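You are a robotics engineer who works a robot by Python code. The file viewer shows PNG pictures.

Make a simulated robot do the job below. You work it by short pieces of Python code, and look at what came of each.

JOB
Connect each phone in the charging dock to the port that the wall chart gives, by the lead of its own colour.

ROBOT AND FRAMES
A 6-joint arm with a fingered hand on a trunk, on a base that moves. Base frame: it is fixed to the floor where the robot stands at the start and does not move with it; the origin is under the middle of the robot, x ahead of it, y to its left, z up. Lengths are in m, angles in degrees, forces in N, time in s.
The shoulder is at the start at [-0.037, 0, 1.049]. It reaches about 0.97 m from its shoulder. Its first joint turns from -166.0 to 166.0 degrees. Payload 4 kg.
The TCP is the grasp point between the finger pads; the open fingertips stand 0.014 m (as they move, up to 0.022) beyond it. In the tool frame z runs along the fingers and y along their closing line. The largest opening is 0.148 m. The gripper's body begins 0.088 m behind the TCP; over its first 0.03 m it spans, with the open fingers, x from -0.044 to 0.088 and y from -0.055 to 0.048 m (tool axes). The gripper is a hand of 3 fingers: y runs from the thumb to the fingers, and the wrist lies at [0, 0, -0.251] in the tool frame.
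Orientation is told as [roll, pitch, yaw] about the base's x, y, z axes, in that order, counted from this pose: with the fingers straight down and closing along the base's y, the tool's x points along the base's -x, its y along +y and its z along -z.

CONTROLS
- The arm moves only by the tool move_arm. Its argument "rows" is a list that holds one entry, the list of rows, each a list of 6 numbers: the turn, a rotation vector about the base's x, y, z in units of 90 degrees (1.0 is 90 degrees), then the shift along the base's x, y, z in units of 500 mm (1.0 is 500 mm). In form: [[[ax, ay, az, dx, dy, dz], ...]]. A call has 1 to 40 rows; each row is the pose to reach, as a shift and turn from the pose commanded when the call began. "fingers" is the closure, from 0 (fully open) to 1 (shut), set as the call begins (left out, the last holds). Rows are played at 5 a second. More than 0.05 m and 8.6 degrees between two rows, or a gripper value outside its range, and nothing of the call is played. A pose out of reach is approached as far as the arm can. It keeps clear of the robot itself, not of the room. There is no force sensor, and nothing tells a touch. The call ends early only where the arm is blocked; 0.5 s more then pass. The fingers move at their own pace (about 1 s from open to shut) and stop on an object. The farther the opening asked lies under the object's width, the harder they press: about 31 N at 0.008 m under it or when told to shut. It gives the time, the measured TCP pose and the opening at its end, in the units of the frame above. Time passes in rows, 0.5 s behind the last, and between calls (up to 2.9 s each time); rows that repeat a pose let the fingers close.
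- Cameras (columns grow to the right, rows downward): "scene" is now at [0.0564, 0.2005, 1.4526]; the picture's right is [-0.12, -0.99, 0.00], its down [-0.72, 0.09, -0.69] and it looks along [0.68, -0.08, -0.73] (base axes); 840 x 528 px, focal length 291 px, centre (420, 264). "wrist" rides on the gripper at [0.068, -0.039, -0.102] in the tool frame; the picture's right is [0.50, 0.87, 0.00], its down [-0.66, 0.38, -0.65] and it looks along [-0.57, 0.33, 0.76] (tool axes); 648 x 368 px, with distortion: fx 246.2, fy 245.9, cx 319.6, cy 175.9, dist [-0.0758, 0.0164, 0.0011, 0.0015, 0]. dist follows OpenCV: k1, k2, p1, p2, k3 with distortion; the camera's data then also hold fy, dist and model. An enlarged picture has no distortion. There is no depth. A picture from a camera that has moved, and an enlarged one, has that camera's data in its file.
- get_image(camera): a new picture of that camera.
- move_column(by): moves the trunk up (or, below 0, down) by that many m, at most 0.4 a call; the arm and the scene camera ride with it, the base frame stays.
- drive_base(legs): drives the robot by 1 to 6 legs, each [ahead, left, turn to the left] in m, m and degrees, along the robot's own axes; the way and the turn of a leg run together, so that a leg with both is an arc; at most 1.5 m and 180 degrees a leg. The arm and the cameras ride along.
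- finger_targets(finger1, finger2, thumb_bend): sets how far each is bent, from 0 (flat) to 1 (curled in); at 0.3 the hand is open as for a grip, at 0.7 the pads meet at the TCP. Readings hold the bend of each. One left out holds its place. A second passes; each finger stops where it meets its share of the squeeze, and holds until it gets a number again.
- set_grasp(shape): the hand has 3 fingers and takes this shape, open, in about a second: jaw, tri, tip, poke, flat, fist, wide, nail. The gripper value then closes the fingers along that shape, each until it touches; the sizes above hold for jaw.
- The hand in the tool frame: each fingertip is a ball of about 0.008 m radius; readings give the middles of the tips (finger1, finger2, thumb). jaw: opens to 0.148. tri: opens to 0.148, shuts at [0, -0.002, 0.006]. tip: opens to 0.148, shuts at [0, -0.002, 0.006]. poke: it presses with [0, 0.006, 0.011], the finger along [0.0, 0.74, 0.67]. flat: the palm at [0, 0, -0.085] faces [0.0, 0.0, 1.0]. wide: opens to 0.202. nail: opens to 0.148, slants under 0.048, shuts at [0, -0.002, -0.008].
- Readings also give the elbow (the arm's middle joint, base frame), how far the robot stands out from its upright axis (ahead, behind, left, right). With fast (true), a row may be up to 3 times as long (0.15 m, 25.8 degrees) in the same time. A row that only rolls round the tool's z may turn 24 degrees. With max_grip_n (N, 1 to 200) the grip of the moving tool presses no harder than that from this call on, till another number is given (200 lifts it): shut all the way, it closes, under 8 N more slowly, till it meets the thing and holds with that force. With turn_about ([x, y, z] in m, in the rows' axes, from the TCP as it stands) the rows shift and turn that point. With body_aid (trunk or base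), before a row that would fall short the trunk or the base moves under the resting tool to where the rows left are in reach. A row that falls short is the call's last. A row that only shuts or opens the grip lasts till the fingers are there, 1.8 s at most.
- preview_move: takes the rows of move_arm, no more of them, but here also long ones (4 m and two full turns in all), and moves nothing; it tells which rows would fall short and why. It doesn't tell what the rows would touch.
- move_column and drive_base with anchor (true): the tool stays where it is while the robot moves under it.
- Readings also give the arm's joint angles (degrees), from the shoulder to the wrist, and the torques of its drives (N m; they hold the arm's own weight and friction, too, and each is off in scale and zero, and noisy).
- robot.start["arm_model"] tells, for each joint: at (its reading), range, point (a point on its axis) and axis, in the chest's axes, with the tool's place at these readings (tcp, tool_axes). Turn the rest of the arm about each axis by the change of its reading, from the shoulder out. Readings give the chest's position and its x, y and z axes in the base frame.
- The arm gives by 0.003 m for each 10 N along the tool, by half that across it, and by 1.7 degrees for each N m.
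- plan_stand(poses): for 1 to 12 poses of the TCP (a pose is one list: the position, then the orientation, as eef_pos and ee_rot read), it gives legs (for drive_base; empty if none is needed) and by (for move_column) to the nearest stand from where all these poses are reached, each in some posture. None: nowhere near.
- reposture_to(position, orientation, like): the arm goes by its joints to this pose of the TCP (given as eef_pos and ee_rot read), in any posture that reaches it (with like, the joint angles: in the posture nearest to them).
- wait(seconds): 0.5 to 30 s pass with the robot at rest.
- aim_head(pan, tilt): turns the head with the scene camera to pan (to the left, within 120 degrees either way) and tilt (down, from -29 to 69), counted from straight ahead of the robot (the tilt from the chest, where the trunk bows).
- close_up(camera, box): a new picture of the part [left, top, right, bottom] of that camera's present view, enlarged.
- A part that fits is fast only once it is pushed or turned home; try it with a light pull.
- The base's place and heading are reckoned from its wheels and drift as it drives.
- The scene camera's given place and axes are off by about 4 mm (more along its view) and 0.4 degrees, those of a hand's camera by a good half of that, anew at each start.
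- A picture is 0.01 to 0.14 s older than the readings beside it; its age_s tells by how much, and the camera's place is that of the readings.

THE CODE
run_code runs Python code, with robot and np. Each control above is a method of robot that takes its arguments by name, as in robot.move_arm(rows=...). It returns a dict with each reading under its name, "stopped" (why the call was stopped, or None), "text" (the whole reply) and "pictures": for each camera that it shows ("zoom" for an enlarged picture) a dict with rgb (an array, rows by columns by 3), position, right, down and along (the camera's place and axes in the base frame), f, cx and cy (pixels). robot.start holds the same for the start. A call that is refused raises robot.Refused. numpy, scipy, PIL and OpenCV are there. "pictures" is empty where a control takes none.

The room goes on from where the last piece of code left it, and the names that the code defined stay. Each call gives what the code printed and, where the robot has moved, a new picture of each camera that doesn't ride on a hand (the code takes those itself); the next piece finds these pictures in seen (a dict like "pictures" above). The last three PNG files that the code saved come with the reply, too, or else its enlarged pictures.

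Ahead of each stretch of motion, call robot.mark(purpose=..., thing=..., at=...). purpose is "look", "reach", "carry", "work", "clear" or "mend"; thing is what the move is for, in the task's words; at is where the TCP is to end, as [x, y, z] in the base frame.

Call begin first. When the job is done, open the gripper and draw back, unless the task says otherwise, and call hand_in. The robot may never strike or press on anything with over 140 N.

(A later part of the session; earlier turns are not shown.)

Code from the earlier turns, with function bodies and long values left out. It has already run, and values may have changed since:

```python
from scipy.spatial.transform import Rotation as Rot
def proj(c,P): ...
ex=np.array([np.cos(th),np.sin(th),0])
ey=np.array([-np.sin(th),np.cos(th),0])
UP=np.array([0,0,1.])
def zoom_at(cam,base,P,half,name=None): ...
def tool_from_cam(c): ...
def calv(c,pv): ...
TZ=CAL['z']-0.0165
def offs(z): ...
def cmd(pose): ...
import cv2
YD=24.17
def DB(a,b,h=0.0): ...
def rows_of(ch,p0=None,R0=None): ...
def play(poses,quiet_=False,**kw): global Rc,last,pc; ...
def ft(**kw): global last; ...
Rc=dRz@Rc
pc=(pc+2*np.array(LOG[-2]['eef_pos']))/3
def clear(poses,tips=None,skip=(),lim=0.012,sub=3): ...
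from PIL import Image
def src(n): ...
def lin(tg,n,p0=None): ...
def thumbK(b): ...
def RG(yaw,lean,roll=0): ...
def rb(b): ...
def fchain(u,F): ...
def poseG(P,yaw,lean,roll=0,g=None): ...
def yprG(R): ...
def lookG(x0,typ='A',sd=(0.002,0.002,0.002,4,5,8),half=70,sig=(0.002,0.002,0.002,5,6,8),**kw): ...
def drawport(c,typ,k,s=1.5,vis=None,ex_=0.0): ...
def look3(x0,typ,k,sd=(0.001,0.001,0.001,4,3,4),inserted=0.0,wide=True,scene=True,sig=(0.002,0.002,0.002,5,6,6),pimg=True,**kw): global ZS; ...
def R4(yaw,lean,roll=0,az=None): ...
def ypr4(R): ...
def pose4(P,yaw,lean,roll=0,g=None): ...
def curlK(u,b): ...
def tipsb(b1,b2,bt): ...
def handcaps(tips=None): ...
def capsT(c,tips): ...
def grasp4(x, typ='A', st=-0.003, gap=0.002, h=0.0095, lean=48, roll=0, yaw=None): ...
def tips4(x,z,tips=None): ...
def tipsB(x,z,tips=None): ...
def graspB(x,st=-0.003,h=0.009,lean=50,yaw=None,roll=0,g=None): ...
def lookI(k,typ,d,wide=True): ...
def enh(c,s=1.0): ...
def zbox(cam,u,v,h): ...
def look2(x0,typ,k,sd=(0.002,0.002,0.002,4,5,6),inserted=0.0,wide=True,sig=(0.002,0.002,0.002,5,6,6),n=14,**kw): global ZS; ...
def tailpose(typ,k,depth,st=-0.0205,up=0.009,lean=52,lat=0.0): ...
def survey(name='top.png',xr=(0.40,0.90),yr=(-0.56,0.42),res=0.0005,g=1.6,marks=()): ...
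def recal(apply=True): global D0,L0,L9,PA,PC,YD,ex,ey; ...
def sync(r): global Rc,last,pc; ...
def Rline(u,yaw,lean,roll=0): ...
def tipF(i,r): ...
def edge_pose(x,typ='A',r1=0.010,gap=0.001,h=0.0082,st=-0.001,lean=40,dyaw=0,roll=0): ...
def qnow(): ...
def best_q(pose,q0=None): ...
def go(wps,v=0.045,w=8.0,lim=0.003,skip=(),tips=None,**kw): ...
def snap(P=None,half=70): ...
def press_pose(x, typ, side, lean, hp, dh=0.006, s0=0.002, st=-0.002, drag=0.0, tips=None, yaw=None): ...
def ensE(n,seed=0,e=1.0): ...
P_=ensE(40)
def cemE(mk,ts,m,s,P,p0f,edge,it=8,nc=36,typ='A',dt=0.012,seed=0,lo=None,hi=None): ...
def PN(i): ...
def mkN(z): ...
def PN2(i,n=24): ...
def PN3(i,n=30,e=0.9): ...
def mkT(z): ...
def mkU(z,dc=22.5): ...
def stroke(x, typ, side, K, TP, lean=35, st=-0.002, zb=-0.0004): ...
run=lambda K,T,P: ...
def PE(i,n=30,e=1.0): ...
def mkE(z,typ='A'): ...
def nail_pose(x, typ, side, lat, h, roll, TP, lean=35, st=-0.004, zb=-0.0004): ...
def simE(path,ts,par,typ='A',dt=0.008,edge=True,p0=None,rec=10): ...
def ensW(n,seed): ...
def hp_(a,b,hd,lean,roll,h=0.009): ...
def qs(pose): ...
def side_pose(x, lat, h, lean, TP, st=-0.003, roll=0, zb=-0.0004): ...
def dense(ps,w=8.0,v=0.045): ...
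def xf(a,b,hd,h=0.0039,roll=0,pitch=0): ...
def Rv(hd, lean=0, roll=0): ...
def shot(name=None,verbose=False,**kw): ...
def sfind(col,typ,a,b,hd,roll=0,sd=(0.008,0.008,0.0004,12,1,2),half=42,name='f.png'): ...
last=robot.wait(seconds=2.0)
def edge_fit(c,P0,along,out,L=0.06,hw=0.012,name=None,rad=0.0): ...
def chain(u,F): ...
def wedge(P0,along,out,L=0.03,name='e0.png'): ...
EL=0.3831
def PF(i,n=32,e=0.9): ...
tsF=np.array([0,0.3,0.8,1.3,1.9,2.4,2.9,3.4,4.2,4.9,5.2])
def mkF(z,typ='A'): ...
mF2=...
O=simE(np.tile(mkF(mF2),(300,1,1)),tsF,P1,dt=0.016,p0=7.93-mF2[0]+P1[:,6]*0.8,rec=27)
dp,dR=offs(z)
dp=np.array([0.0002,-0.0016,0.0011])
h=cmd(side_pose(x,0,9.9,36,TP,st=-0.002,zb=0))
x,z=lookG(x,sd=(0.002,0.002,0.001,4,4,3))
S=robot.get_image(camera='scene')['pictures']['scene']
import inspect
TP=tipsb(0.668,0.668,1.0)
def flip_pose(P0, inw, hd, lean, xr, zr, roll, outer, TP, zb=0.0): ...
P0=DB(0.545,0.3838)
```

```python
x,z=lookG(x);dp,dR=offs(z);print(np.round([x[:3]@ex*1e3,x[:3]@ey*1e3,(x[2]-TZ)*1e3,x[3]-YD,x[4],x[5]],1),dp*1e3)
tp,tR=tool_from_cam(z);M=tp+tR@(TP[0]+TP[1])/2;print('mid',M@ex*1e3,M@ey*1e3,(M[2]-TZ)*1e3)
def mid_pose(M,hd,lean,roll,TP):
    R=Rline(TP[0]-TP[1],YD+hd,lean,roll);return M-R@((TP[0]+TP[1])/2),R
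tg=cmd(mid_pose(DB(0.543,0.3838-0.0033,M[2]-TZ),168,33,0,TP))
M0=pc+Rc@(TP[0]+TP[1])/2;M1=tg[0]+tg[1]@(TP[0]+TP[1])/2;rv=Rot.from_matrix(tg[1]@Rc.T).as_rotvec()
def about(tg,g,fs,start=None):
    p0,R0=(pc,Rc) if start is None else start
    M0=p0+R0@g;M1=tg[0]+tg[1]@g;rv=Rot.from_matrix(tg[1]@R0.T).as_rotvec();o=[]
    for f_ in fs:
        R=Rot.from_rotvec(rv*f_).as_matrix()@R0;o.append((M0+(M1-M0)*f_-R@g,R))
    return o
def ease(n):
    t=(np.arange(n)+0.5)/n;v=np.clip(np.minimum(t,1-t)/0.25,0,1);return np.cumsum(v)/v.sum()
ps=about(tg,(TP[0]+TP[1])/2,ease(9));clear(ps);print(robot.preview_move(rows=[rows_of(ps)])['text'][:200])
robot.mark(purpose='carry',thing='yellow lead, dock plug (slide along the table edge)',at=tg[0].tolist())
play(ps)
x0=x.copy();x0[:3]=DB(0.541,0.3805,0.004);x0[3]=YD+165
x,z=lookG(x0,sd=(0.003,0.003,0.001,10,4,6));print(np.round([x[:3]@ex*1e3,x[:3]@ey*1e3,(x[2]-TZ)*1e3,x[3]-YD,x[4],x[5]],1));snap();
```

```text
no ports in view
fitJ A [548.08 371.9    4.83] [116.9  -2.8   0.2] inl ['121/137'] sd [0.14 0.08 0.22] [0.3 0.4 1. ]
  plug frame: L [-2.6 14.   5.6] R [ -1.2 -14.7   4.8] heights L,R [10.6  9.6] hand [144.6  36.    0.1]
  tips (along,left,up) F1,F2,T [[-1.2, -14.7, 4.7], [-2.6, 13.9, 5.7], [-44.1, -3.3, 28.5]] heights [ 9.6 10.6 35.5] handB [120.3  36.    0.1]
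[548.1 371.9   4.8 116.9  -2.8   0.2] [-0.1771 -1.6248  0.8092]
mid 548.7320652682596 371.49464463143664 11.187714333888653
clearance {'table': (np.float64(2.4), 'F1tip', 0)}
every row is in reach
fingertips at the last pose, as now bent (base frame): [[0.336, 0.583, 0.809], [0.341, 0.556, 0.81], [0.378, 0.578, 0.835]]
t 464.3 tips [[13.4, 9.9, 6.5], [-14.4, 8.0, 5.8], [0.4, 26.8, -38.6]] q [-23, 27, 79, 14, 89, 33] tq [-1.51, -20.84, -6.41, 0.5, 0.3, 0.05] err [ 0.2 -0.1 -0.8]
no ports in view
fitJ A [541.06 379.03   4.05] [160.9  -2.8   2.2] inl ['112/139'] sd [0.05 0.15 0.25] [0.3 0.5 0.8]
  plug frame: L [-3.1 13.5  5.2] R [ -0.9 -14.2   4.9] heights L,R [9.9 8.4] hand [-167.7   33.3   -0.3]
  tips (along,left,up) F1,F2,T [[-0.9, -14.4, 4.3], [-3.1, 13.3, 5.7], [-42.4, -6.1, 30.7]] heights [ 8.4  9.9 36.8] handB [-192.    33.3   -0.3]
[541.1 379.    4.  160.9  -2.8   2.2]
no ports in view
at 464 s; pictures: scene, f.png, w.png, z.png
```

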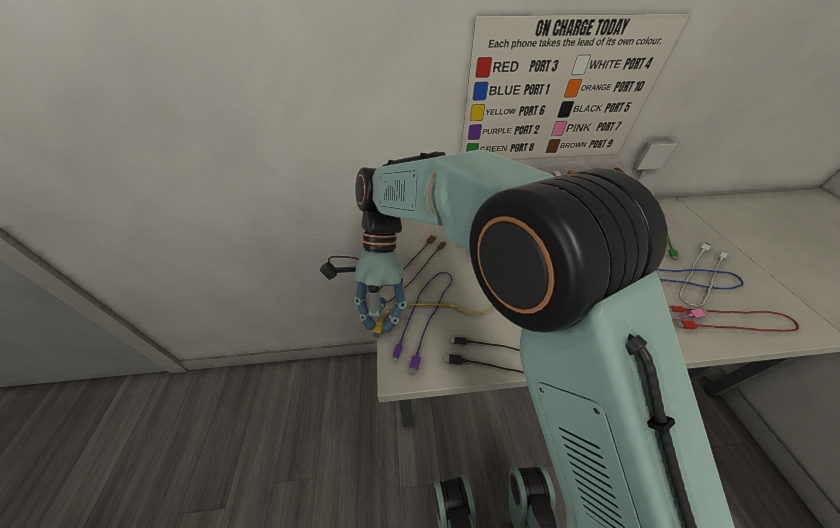

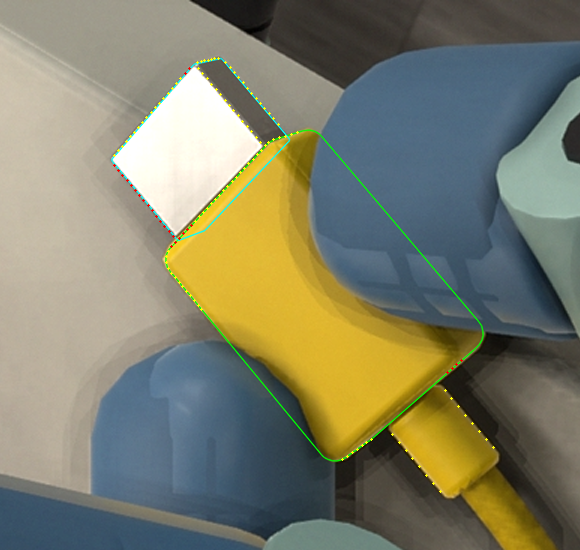

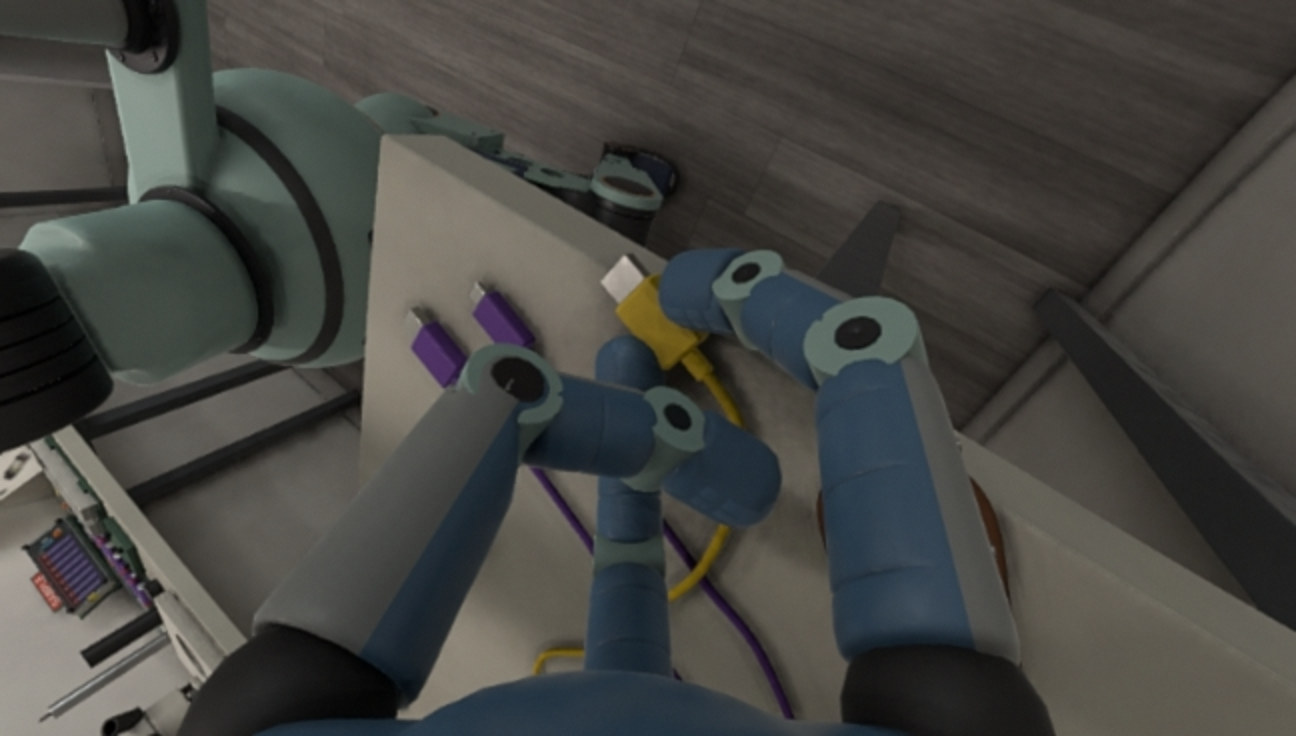

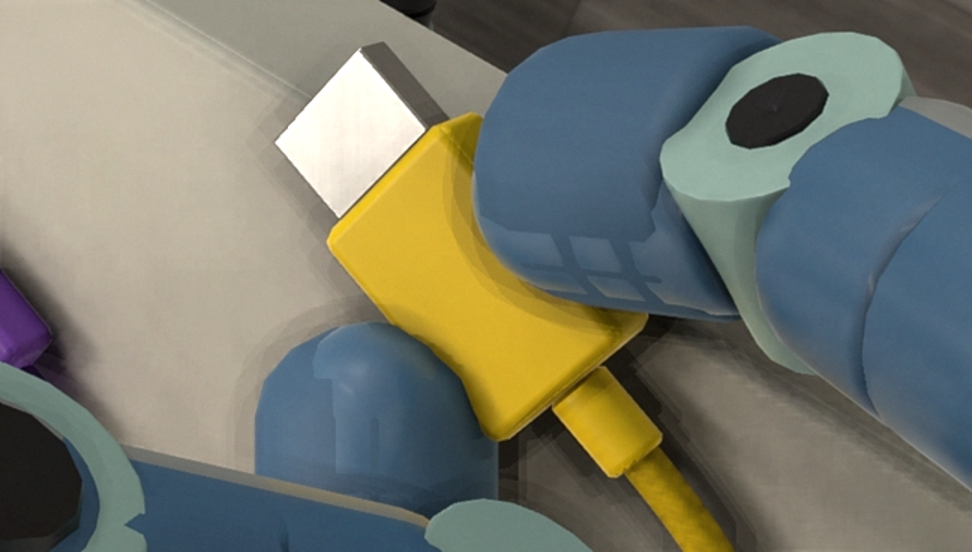

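```python
b=wedge(DB(0.490,0.3838),ex,ey,L=0.03,name='e0.png')
b=wedge(DB(0.64,0.3838),ex,ey,L=0.015,name='e1.png')
W,pv=shot();Wc=calv(W,pv);zz=calv(zoom_at('wrist',Wc,DB(0.52,0.3838),60),pv)
im=np.clip(zz['rgb']*1.8,0,255).astype(np.uint8).copy()
for a in np.arange(0.49,0.55,0.003):
    for d_,c in((0.3838,(255,0,0)),):
        uv=proj(zz,DB(a,d_)[None])[0];cv2.circle(im,(int(uv[0]),int(uv[1])),1,c,-1)
Image.fromarray(im).resize((972,552),Image.BICUBIC).save('z.png')
dp,dR=offs(z);print(dp*1e3)
```

```text
no ports in view
edge [ 1.935 -1.3   -0.001]
no ports in view
edge [ 2.004 -0.    -0.03 ]
no ports in view
Traceback (most recent call last):
  File "code375", line 7, in <module>
    uv=proj(zz,DB(a,d_)[None])[0];cv2.circle(im,(int(uv[0]),int(uv[1])),1,c,-1)
                                                     ~~^^^
IndexError: invalid index to scalar variable.
at 464 s; pictures: e0.png, e1.png
```

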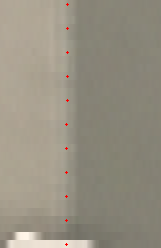

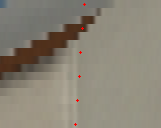

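```python
dp,dR=offs(z);print(dp*1e3)
P0=DB(0.5458,0.3830)
def keys(K,n):
    K=np.array(K,float);s=np.linspace(0,len(K)-1,n+1)[1:];return np.array([np.interp(s,np.arange(len(K)),K[:,j]) for j in range(K.shape[1])]).T
tp,tR=tool_from_cam(z);T=[tp+tR@t for t in TP[:2]];print([np.round([t@ex*1e3,383-t@ey*1e3,(t[2]-TZ)*1e3],1).tolist() for t in T])
K=[[168,33,15.4,10.0,0],[168,29,16.1,11.9,18.5],[168,26,11.9,9.9,36]]
ps=[cmd(flip_pose(P0,-ey,*k,0,TP,zb=0.0003)) for k in keys(K,6)]
print(robot.preview_move(rows=[rows_of(ps)])['text'][:200])
robot.mark(purpose='work',thing='yellow lead, dock plug (tip it on its side at the table edge)',at=ps[-1][0].tolist())
play(ps)
x,z=lookG(x,sd=(0.002,0.002,0.002,8,6,15));print(np.round([x[:3]@ex*1e3,x[:3]@ey*1e3,(x[2]-TZ)*1e3,x[3]-YD,x[4],x[5]],1));snap();
```

```text
[ 0.7598 -0.3253  1.4423]
[[544.1, -8.6, 10.6], [539.1, 15.1, 10.5]]
every row is in reach
fingertips at the last pose, as now bent (base frame): [[0.343, 0.582, 0.794], [0.346, 0.561, 0.811], [0.376, 0.598, 0.827]]
t 465.9 tips [[13.0, 6.6, 6.1], [-14.7, 5.7, 4.8], [-0.6, 27.0, -39.3]] q [-35, 43, 56, -9, 113, 58] tq [-2.34, -21.03, -4.8, 0.3, 0.09, 0.06] err [1.4 2.2 0.9]
no ports in view
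fitJ A [548.04 376.65   4.31] [162.1  -0.2  -0.4] inl ['127/150'] sd [0.04 0.23 0.09] [0.4 0.2 0.4]
  plug frame: L [-1.1  5.  11. ] R [  0.9 -16.2  -6.8] heights L,R [15.2 -2.4] hand [-167.9   25.4   36.3]
  tips (along,left,up) F1,F2,T [[0.9, -16.2, -6.7], [-1.1, 5.1, 10.9], [-36.2, -28.0, 27.2]] heights [-2.4 15.2 31.6] handB [-192.2   25.4   36.3]
[548.  376.7   4.3 162.1  -0.2  -0.4]
no ports in view
at 466 s; pictures: scene, f.png, w.png, z.png
```

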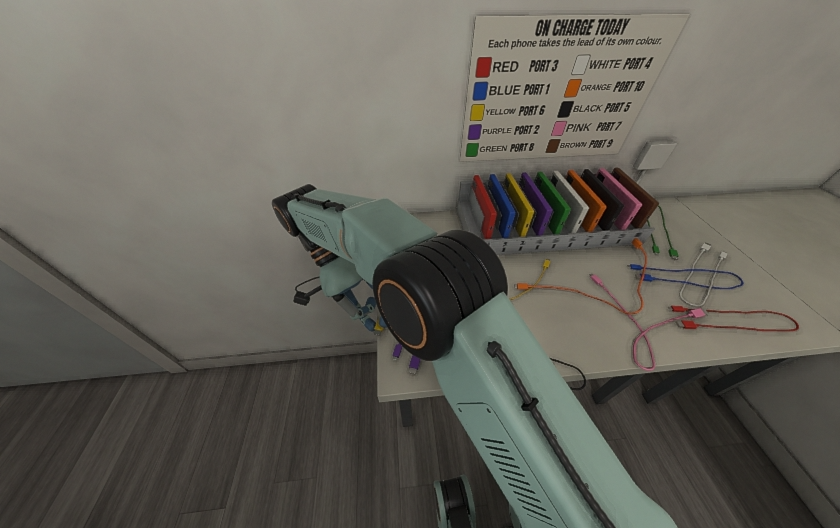

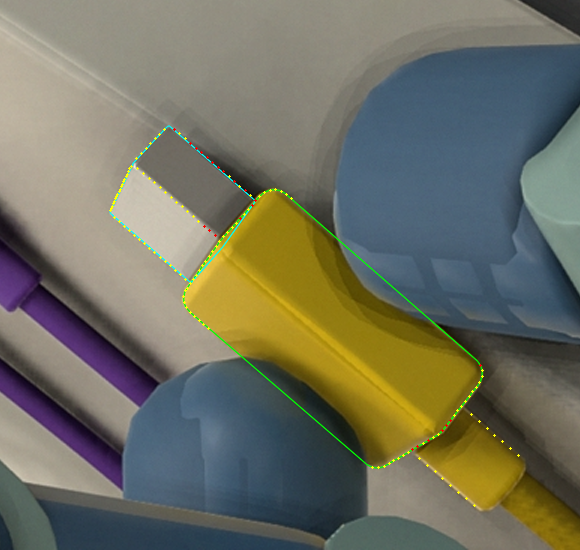

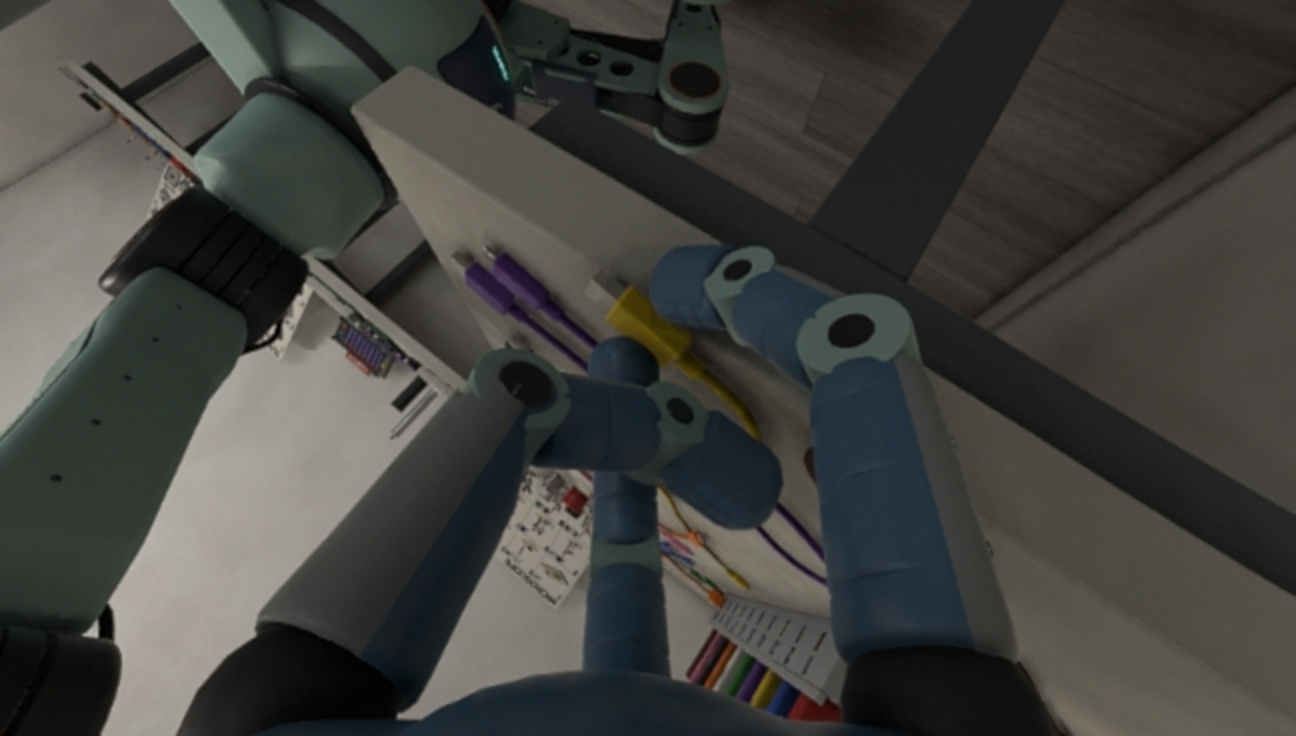

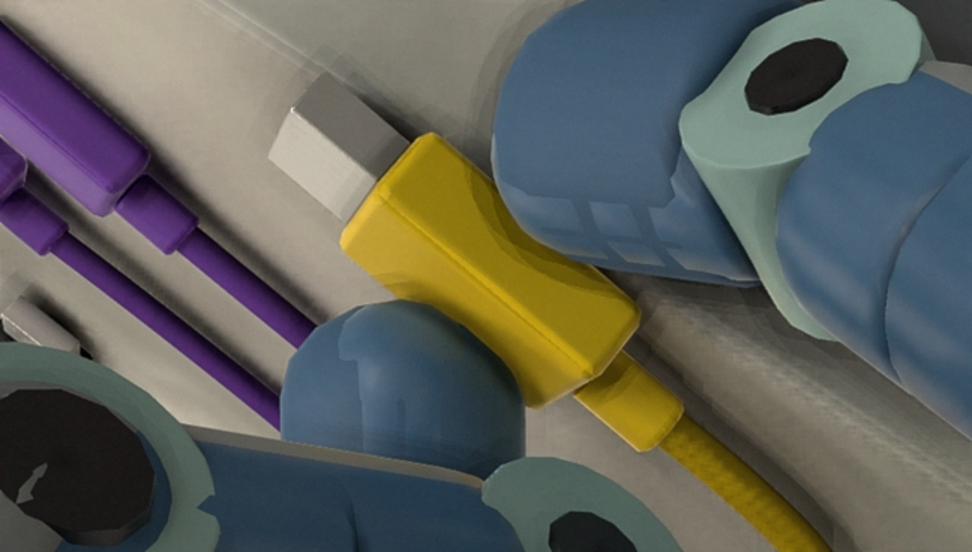

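```python
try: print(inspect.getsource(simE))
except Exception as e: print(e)
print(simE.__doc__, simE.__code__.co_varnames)
P_=PF(0);O=simE(np.repeat(mkF(mF2)[None],len(P_),0),tsF,P_,rec=12,dt=0.012,p0=None)
print(O.shape)
for i in range(0,len(O),2): print(round(i*0.144,2),np.round(np.median(O[i],0),1).tolist())
b=wedge(DB(0.505,0.3830),ex,ey,L=0.02,name='e0.png');b=wedge(DB(0.58,0.3830),ex,ey,L=0.01,name='e1.png')
```

```text
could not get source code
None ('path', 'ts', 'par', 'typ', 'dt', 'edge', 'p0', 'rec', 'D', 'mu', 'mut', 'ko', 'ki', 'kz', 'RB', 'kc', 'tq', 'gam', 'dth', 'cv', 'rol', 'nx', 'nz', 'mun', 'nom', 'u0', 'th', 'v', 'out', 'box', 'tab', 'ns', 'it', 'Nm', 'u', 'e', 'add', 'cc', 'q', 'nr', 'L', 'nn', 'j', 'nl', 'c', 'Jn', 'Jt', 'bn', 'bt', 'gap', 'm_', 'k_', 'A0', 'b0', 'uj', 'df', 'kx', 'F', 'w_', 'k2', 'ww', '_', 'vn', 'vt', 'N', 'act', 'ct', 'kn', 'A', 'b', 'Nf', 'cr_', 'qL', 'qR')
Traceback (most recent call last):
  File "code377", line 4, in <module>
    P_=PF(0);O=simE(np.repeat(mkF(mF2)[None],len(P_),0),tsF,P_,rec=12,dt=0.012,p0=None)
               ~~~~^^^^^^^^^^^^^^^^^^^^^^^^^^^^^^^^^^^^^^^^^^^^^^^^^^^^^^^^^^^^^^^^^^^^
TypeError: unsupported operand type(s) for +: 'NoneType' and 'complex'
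at 466 s; pictures: none, as the robot has not moved
```

```python
P_=PF(0);O=simE(np.repeat(mkF(mF2)[None],len(P_),0),tsF,P_,rec=12,dt=0.012,p0=7.93-mF2[0]+P_[:,6]*0)
print(O.shape)
for i in range(0,len(O),2): print(round(i*0.144,2),np.round(np.median(O[i],0),1).tolist())
b=wedge(DB(0.505,0.3830),ex,ey,L=0.02,name='e0.png');b=wedge(DB(0.58,0.3830),ex,ey,L=0.01,name='e1.png')
print(offs(z)[0]*1e3)
```

```text
(13, 32, 12)
0.0 [0.4, 3.6, 3.8, -0.4, -14.2, 5.0, 13.9, 6.4, 1.7, 0.5, 5.0, 0.0]
0.29 [1.3, 5.0, 3.5, 0.9, -14.1, -7.1, 8.4, 9.9, 1.2, 3.4, 1.9, 0.0]
0.58 [2.2, 5.5, 3.9, 6.0, -13.0, -8.7, 6.2, 10.1, 0.0, 3.9, 1.3, 0.0]
0.86 [3.0, 8.4, 8.3, 61.1, -7.3, -11.5, 1.9, 11.6, 0.3, 0.4, 0.4, 0.0]
1.15 [3.9, 12.0, 8.2, 87.8, -1.6, -11.9, -0.9, 11.9, 0.0, 0.0, 0.0, 0.0]
1.44 [4.8, 11.8, 8.2, 88.2, -1.4, -11.4, -1.1, 11.4, 0.6, 0.1, 1.5, 0.0]
1.73 [5.2, 11.7, 8.3, 88.5, -1.4, -11.3, -1.3, 11.3, 0.8, 0.1, 2.0, 0.0]
no ports in view
edge [1.351 2.2   0.003]
no ports in view
edge [1.62  2.    0.007]
[-1.02   -2.6764 -0.7891]
at 466 s; pictures: e0.png, e1.png
```

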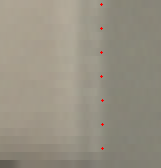

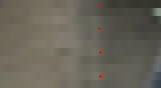

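```python
import time
tp,tR=tool_from_cam(z);T=[tp+tR@t for t in TP[:2]];print([np.round([t@ex*1e3,383.1-t@ey*1e3,(t[2]-TZ)*1e3],1).tolist() for t in T])
xr0,zr0=383.1-T[1]@ey*1e3,(T[1][2]-TZ)*1e3-0.4
tsG=np.array([0,0.4,0.8,1.4,2.0,2.6,3.2,3.8,4.4,4.7])
def mkG(z_):
    x1,z1,r1,x2,z2,r2,x3,z3,r3,x4,r4=z_;d=24.2;dc=20.9
    return np.array([[xr0,zr0+4,36,d+4],[xr0,zr0,36,d],[xr0,zr0,36,d],[xr0+x1,z1,r1,d],[xr0+x2,z2,r2,d],[xr0+x3,z3,r3,d],[xr0+x4,9.6,r4,d],[xr0+x4,9.6,r4,d],[xr0+x4-(d-dc)/2,9.6,r4,dc],[xr0+x4-(d-dc)/2,9.6,r4,dc]])
m0=np.array([1,10,34,14-xr0,8.8,28.6,17.6-xr0,12.2,7.8,23.7-xr0,1.5])
t0=time.time();P_=PF(0);O=simE(np.repeat(mkG(m0)[None],len(P_),0),tsG,P_,rec=12,dt=0.012,p0=6.4+0*P_[:,6]);print(time.time()-t0)
for i in range(len(O)): print(np.round(np.median(O[i],0),1).tolist())
print(np.round(O[-1,:,3]))
mG,sG=cemE(mkG,tsG,m0,np.array([2.5,1.5,5,2.5,1.5,6,2.5,1.5,6,2,3]),lambda i:PF(i,n=24),lambda Z,PP:6.4+0.7*PP[:,7],True,it=5,nc=40,lo=np.array([-6,8.5,0,-6,8.5,0,-6,8.5,-5,-6,-5]),hi=np.array([9,16,37,15,16,37,20,16,37,22,12]));print(mG,time.time()-t0)
```

```text
[[552.5, -8.5, -1.8], [548.4, 10.6, 12.5]]
0.8770489692687988
[0.4, 6.5, 3.7, 1.9, -15.5, -6.0, 3.7, 11.6, 0.0, 2.8, 0.0, 0.0]
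[0.8, 6.4, 3.7, 1.9, -15.3, -6.3, 3.7, 11.5, -0.0, 2.8, 0.0, 0.0]
[1.2, 6.5, 3.6, 2.5, -14.9, -7.0, 3.9, 11.3, -0.2, 3.7, 0.0, 0.0]
[1.5, 6.5, 3.5, 3.7, -14.5, -7.8, 4.3, 11.0, -0.1, 4.1, 0.1, 0.0]
[1.9, 7.0, 3.6, 5.8, -14.1, -8.0, 5.9, 10.3, 0.0, 4.2, 0.6, 0.2]
[2.3, 8.0, 5.6, 21.5, -13.5, -8.6, 5.6, 10.6, 1.0, 2.8, 1.1, 0.0]
[2.7, 9.0, 7.6, 47.4, -11.8, -9.9, 3.4, 11.3, 0.7, 1.1, 1.5, 0.0]
[3.1, 11.5, 8.2, 68.0, -5.7, -11.9, 1.6, 11.5, 0.3, 0.9, 0.1, 0.0]
[3.5, 12.1, 8.3, 75.9, -3.9, -11.9, 1.4, 11.7, 0.2, 0.1, 0.1, 0.0]
[3.8, 12.2, 8.3, 77.0, -3.5, -11.9, 1.6, 11.8, 0.2, 0.0, 0.2, 0.0]
[4.2, 12.0, 8.3, 82.7, -2.5, -11.5, 0.3, 11.4, 0.6, -0.0, 1.5, 0.0]
[4.6, 12.0, 8.3, 86.7, -1.7, -11.3, -0.6, 11.3, 0.9, 0.1, 2.1, 0.0]
[4.7, 12.0, 8.3, 87.1, -1.7, -11.3, -0.7, 11.3, 0.9, 0.1, 2.1, 0.0]
[82. 88. 88. 87. 88. 87. 88. 87. 88. 80. 85. 88. 87. 89. 89. 25. 89. 87. 89. 88. 87. 85. 86. 86. 80. 87. 88. 44. 87. 88. 84. 84.]
0 mean-cand 1.25 best 1.30 ok 1.00 [ 0.1  8.8 29.2  3.7  8.5 24.   9.  12.7  5.4 14.6  5.6]
1 mean-cand 1.30 best 1.30 ok 1.00 [ 2.   9.7 34.   2.3  8.7 30.5  9.  12.2  1.2 13.6 -0.5]
2 mean-cand 1.30 best 1.30 ok 1.00 [ 1.1  9.4 30.6  4.1  9.5 27.8 10.  12.4  4.2 15.7  1.3]
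3 mean-cand 1.30 best 1.30 ok 1.00 [ 1.1  9.3 29.3  3.5  9.3 28.2 10.  12.3  4.4 15.1  1.1]
4 mean-cand 1.30 best 1.30 ok 1.00 [ 1.3  9.3 28.1  3.   9.  28.7 10.3 13.   2.7 16.   1. ]
[ 1.1153  8.8702 26.0268  3.355   9.1543 28.3762 10.6726 13.4058  3.709  16.41    0.6768] 31.590356826782227
at 466 s; pictures: none, as the robot has not moved
```

```python
print(dp*1e3)
K=[[168,26,11.9,9.9,36],[168,27,13,8.8,29.5],[168,28,15.3,8.8,28]]
kk=list(keys(K,6))+list(keys([K[-1],[167,31,21,12.5,4]],4))+list(keys([[167,31,21,12.5,4],[165,35,25.5,9.8,1]],3))
ps=[cmd(flip_pose(P0,-ey,*k,0,TP,zb=0.0003)) for k in kk]
print(robot.preview_move(rows=[rows_of(ps)])['text'][:100])
play(ps)
x0=xf(0.548,0.3715,162,0.008,-85)
z=snap(x0[:3])
```

```text
[ 0.7598 -0.3253  1.4423]
every row is in reach
fingertips at the last pose, as now bent (base frame): [[0.346, 0.575, 0.809],
t 469.0 tips [[17.4, 8.0, 7.7], [-14.5, 6.8, 7.4], [0.3, 28.8, -38.4]] q [-21, 28, 77, 15, 91, 34] tq [0.48, -21.9, -6.04, -0.2, 0.77, 0.13] err [-0.3  0.5 -0.7]
no ports in view
at 469 s; pictures: scene, w.png, z.png
```

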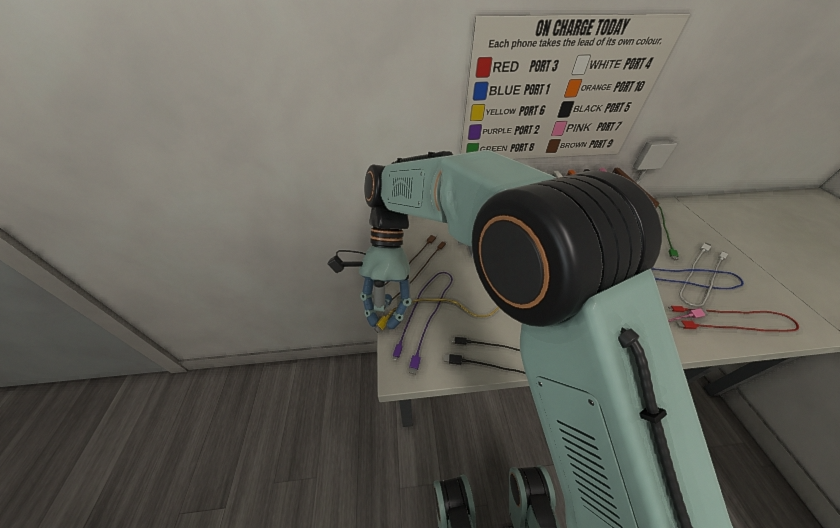

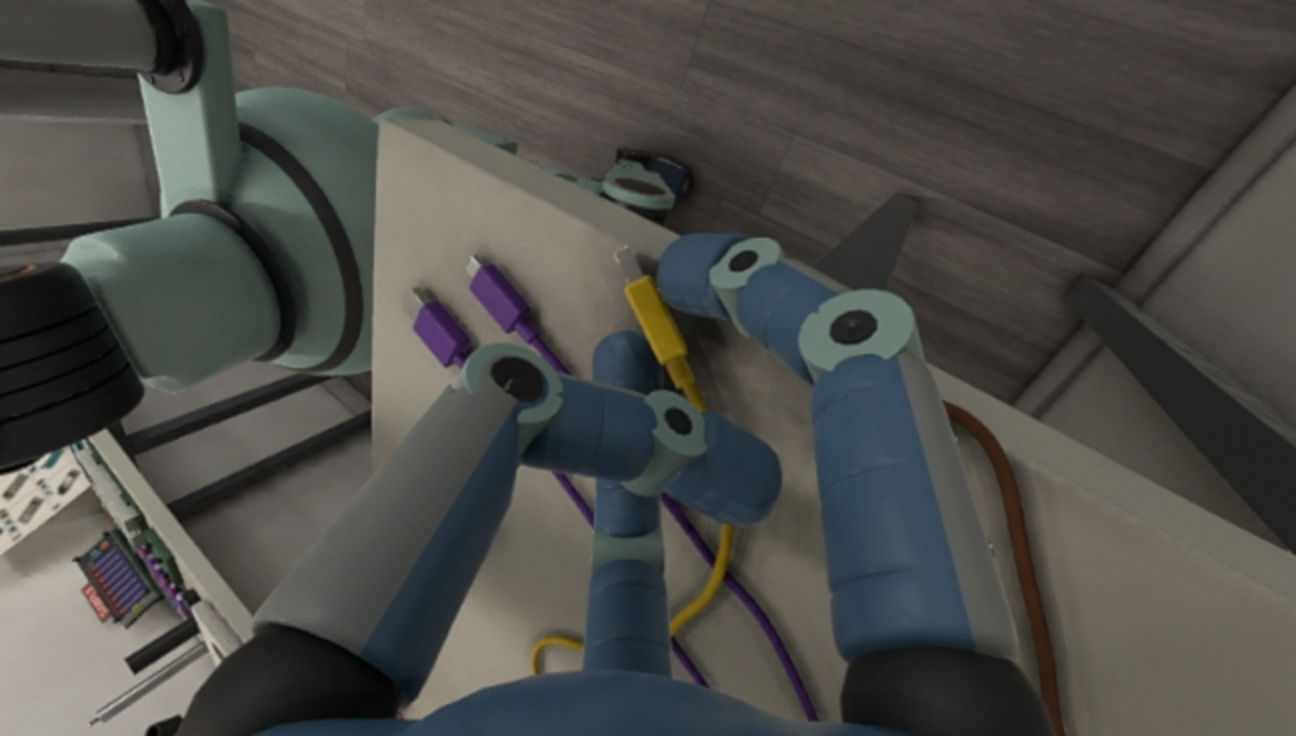

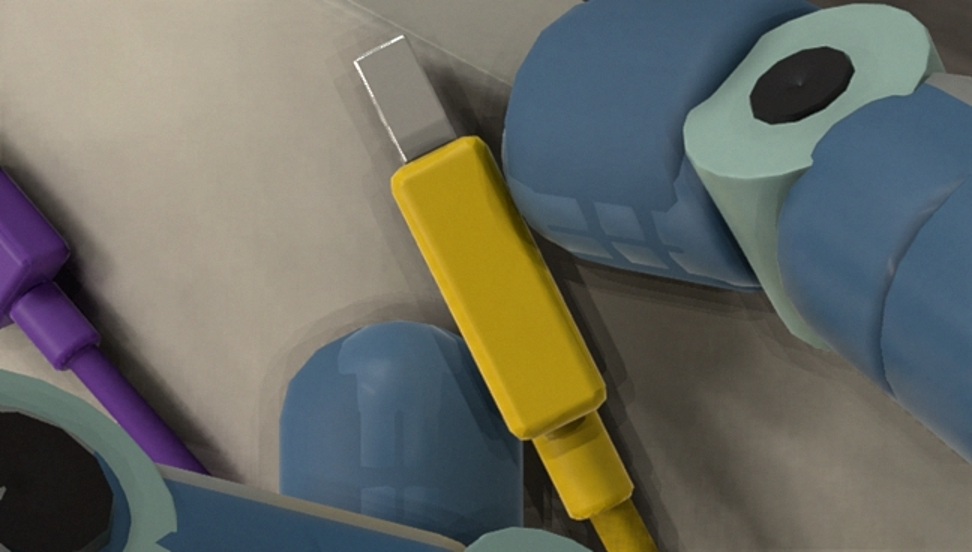

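```python
x0=xf(0.548,0.3735,150,0.009,-55)
x,z=lookG(x0,sd=(0.002,0.002,0.002,8,6,15),sig=(0.003,0.003,0.003,8,8,15));print(np.round([x[:3]@ex*1e3,x[:3]@ey*1e3,(x[2]-TZ)*1e3,x[3]-YD,x[4],x[5]],1));print(offs(z)[0]*1e3)
tp,tR=tool_from_cam(z)
for nm,TT in(('nominal',TP),('read',np.array(last['fingertips']))):
    T=[tp+tR@t for t in TT[:2]];print(nm,[np.round([t@ex*1e3,383.1-t@ey*1e3,(t[2]-TZ)*1e3],1).tolist() for t in T])
print(last['bend'])
```

```text
no ports in view
fitJ A [550.66 372.01  10.42] [145.9  -8.1 -55.4] inl ['167/174'] sd [0.08 0.17 0.28] [0.4 0.6 0.2]
  plug frame: L [-4.4  9.1 12. ] R [  5.3  -8.1 -13.1] heights L,R [10.3  8.9] hand [-170.7   34.8    1. ]
  tips (along,left,up) F1,F2,T [[5.3, -15.4, -0.8], [-4.4, 15.0, -0.7], [-44.3, -13.8, 18.7]] heights [ 8.9 10.3 35.2] handB [-195.1   34.8    1. ]
[550.7 372.   10.4 145.9  -8.1 -55.4]
[-0.1725 -2.5699  0.0255]
nominal [[553.9, 0.6, 11.1], [547.6, 23.9, 11.5]]
read [[555.0, -4.6, 8.9], [545.9, 26.0, 10.3]]
[0.64, 0.65, 1.0]
at 469 s; pictures: w.png, f.png
```

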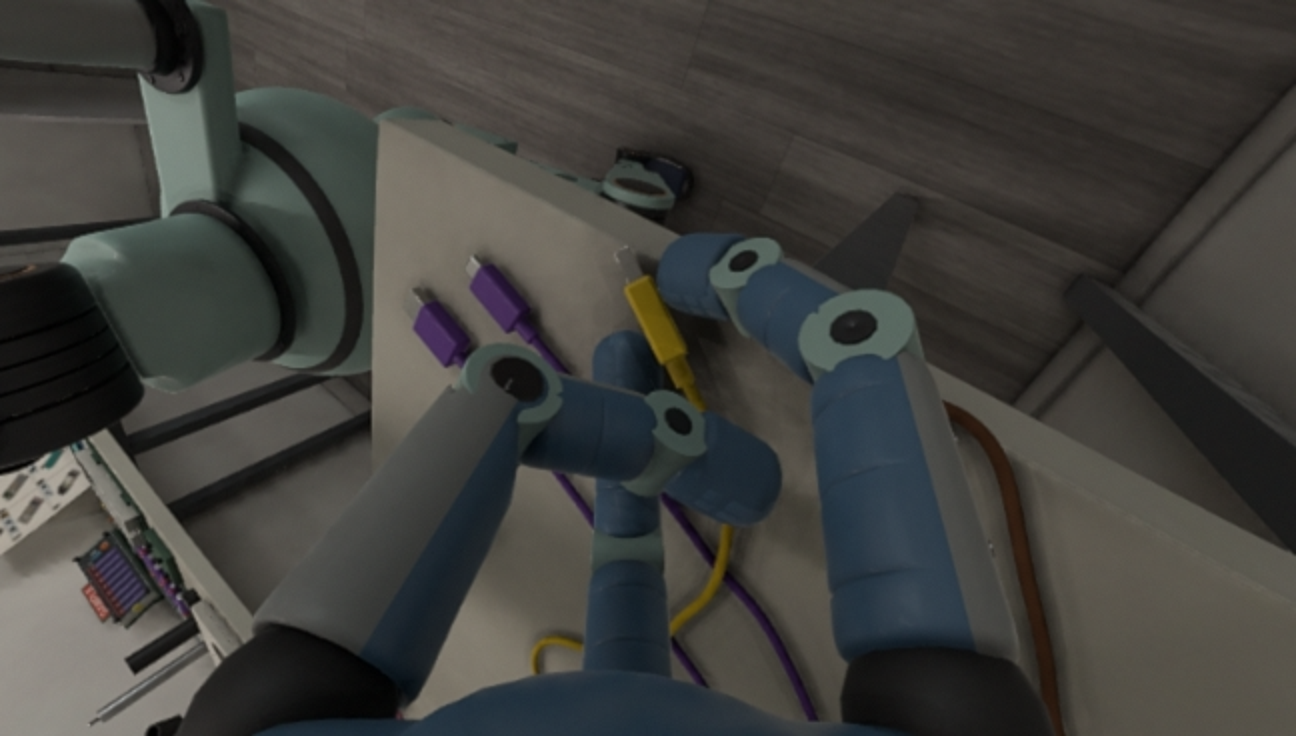

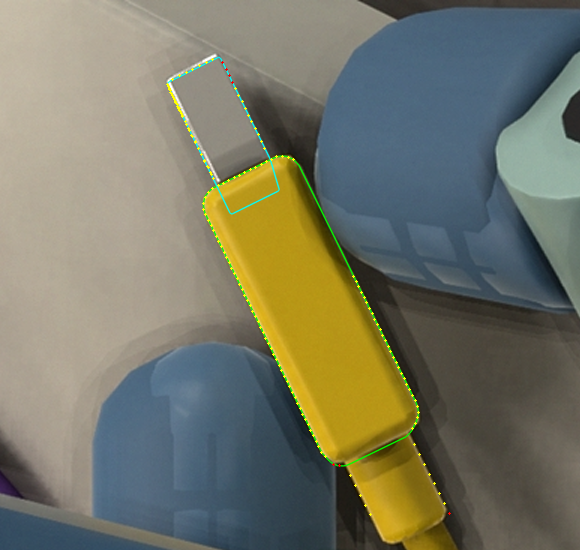

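```python
ft(finger1=0.69,finger2=0.69)
x0=x.copy();x0[5]=-75;x0[3]+=5
x,z=lookG(x0,sd=(0.002,0.002,0.002,8,6,15),sig=(0.003,0.003,0.003,8,8,15));print(np.round([x[:3]@ex*1e3,x[:3]@ey*1e3,(x[2]-TZ)*1e3,x[3]-YD,x[4],x[5]],1));print(offs(z)[0]*1e3);snap();
```

```text
t 470.5 bend [0.64, 0.68, 1.0] tips [[16.2, 7.9, 7.8], [-10.5, 5.9, 6.7], [-0.2, 28.1, -39.7]] 
no ports in view
fitJ A [550.34 373.57  10.09] [144.   -1.7 -64.5] inl ['166/188'] sd [0.06 0.12 0.19] [0.3 0.4 0.2]
  plug frame: L [-4.   4.2 11.4] R [  4.7  -4.7 -12.3] heights L,R [11.3  8.9] hand [-170.7   34.8    0.9]
  tips (along,left,up) F1,F2,T [[4.7, -13.2, -1.0], [-4.0, 12.1, 1.1], [-42.6, -13.9, 25.3]] heights [ 8.9 11.3 36.6] handB [-195.1   34.8    0.9]
[550.3 373.6  10.1 144.   -1.7 -64.5]
[ 0.2144 -2.8347  0.0274]
no ports in view
at 470 s; pictures: scene, f.png, w.png, z.png
```

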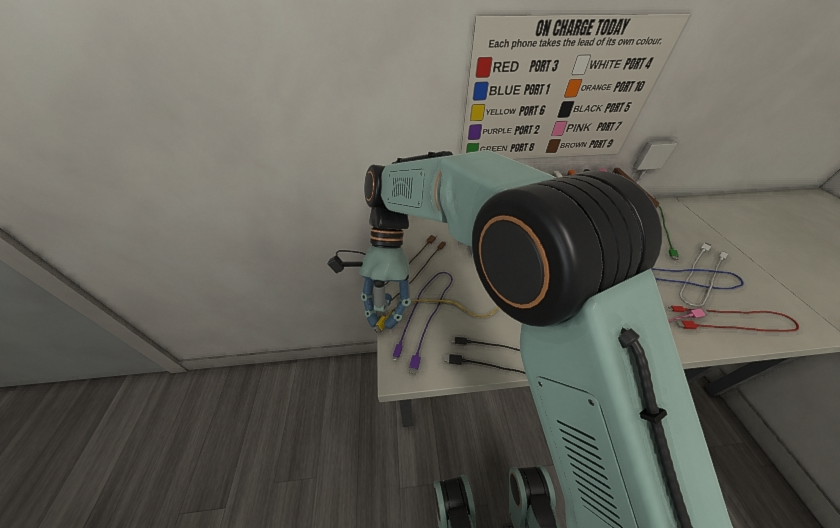

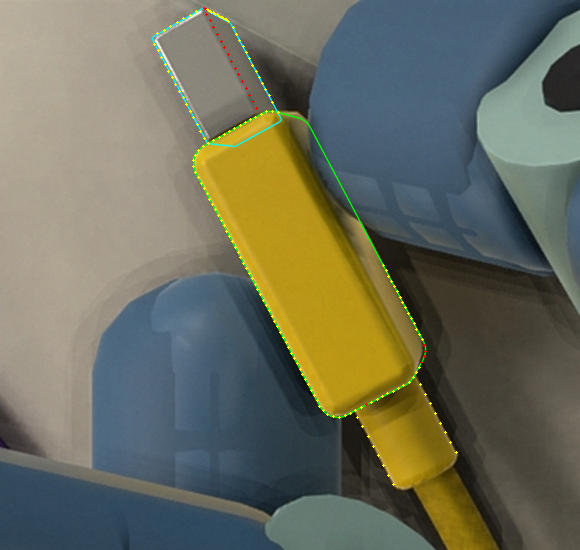

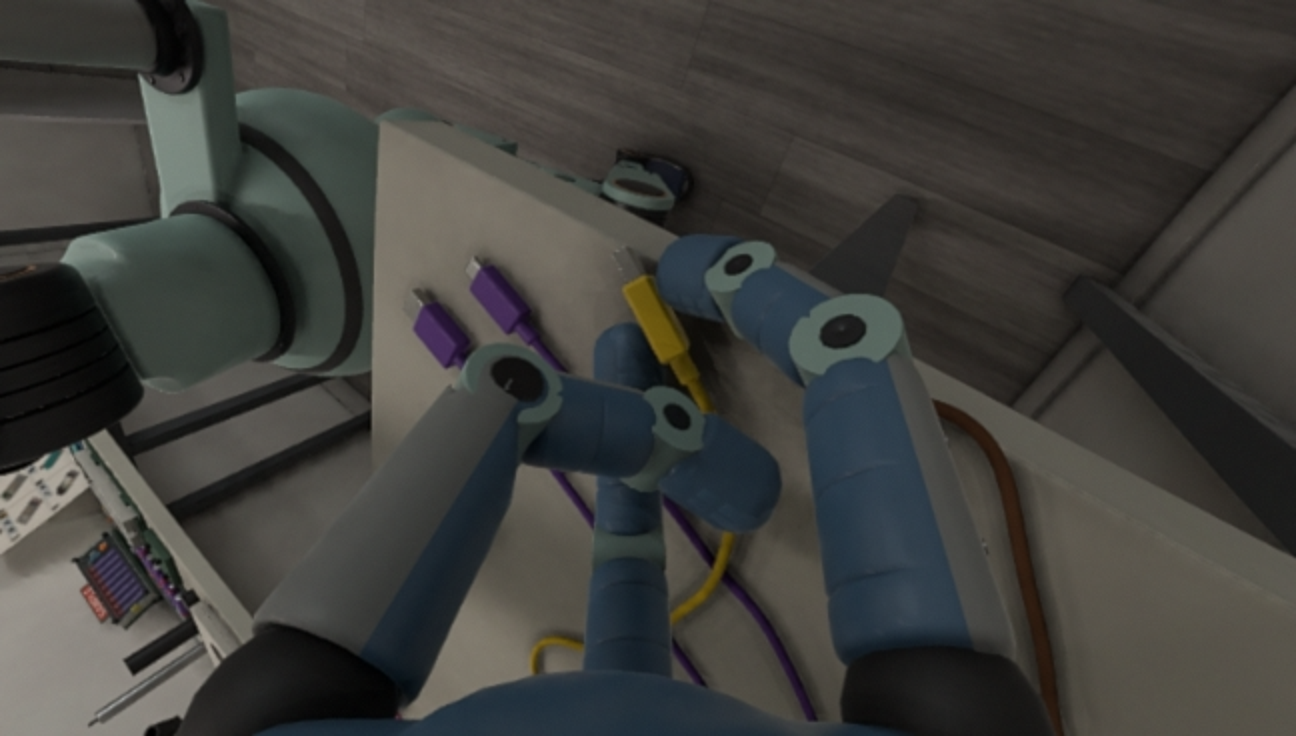

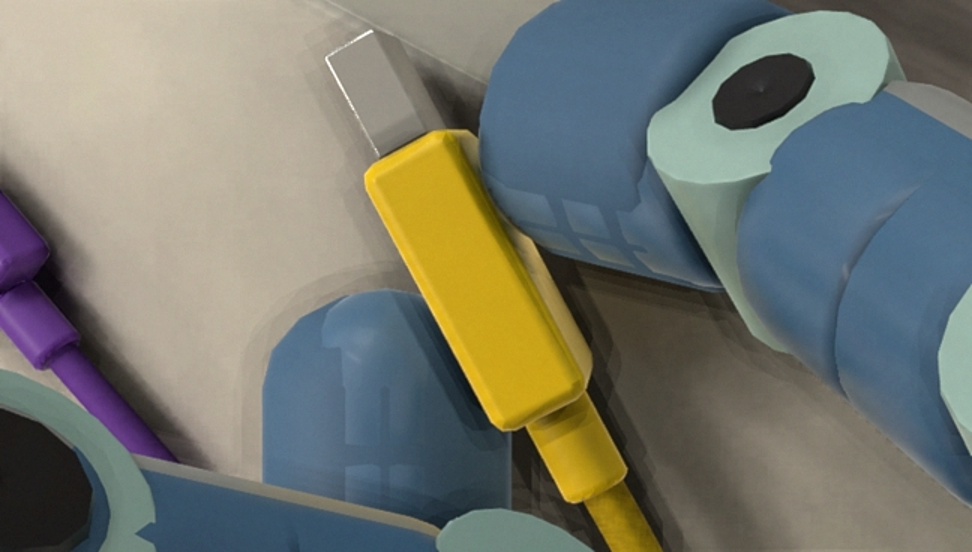

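```python
TP2=tipsb(0.69,0.69,1.0);g2=(TP[0]+TP[1])/2
M=pc+Rc@g2;R=Rline(TP[0]-TP[1],YD+162,38,-7);R=dR@R
M1=M-ey*0.005+UP*0.0012
ps=about((M1-R@g2,R),g2,ease(4));play(ps)
x0=x.copy();x0[5]=-80;x0[3]+=5;x0[:3]-=ey*0.006
x,z=lookG(x0,sd=(0.002,0.002,0.002,8,6,15),sig=(0.003,0.003,0.003,8,8,15));print(np.round([x[:3]@ex*1e3,x[:3]@ey*1e3,(x[2]-TZ)*1e3,x[3]-YD,x[4],x[5]],1));print(offs(z)[0]*1e3,last['bend']);snap();
```

```text
t 471.8 tips [[19.7, 8.7, 8.3], [-9.0, 5.0, 6.1], [-0.3, 28.1, -38.8]] q [-17, 26, 81, 22, 88, 28] tq [1.82, -22.87, -6.31, -0.62, 0.69, 0.17] err [-1.3  1.5 -0.2]
no ports in view
fitJ A [549.45 371.37  11.22] [142.   -7.  -67.2] inl ['133/152'] sd [0.2  0.25 0.58] [0.8 1.6 0.2]
  plug frame: L [-3.7  4.4 11.9] R [  4.7  -6.8 -13.5] heights L,R [12.2 11.7] hand [-173.8   38.1   -6.9]
  tips (along,left,up) F1,F2,T [[4.7, -15.1, 1.0], [-3.7, 12.7, 0.5], [-47.2, -8.7, 17.3]] heights [11.7 12.2 34.2] handB [-198.1   38.1   -6.9]
[549.5 371.4  11.2 142.   -7.  -67.2]
[ 1.9347 -3.1323  0.2383] [0.62, 0.69, 1.0]
no ports in view
at 472 s; pictures: scene, f.png, w.png, z.png
```

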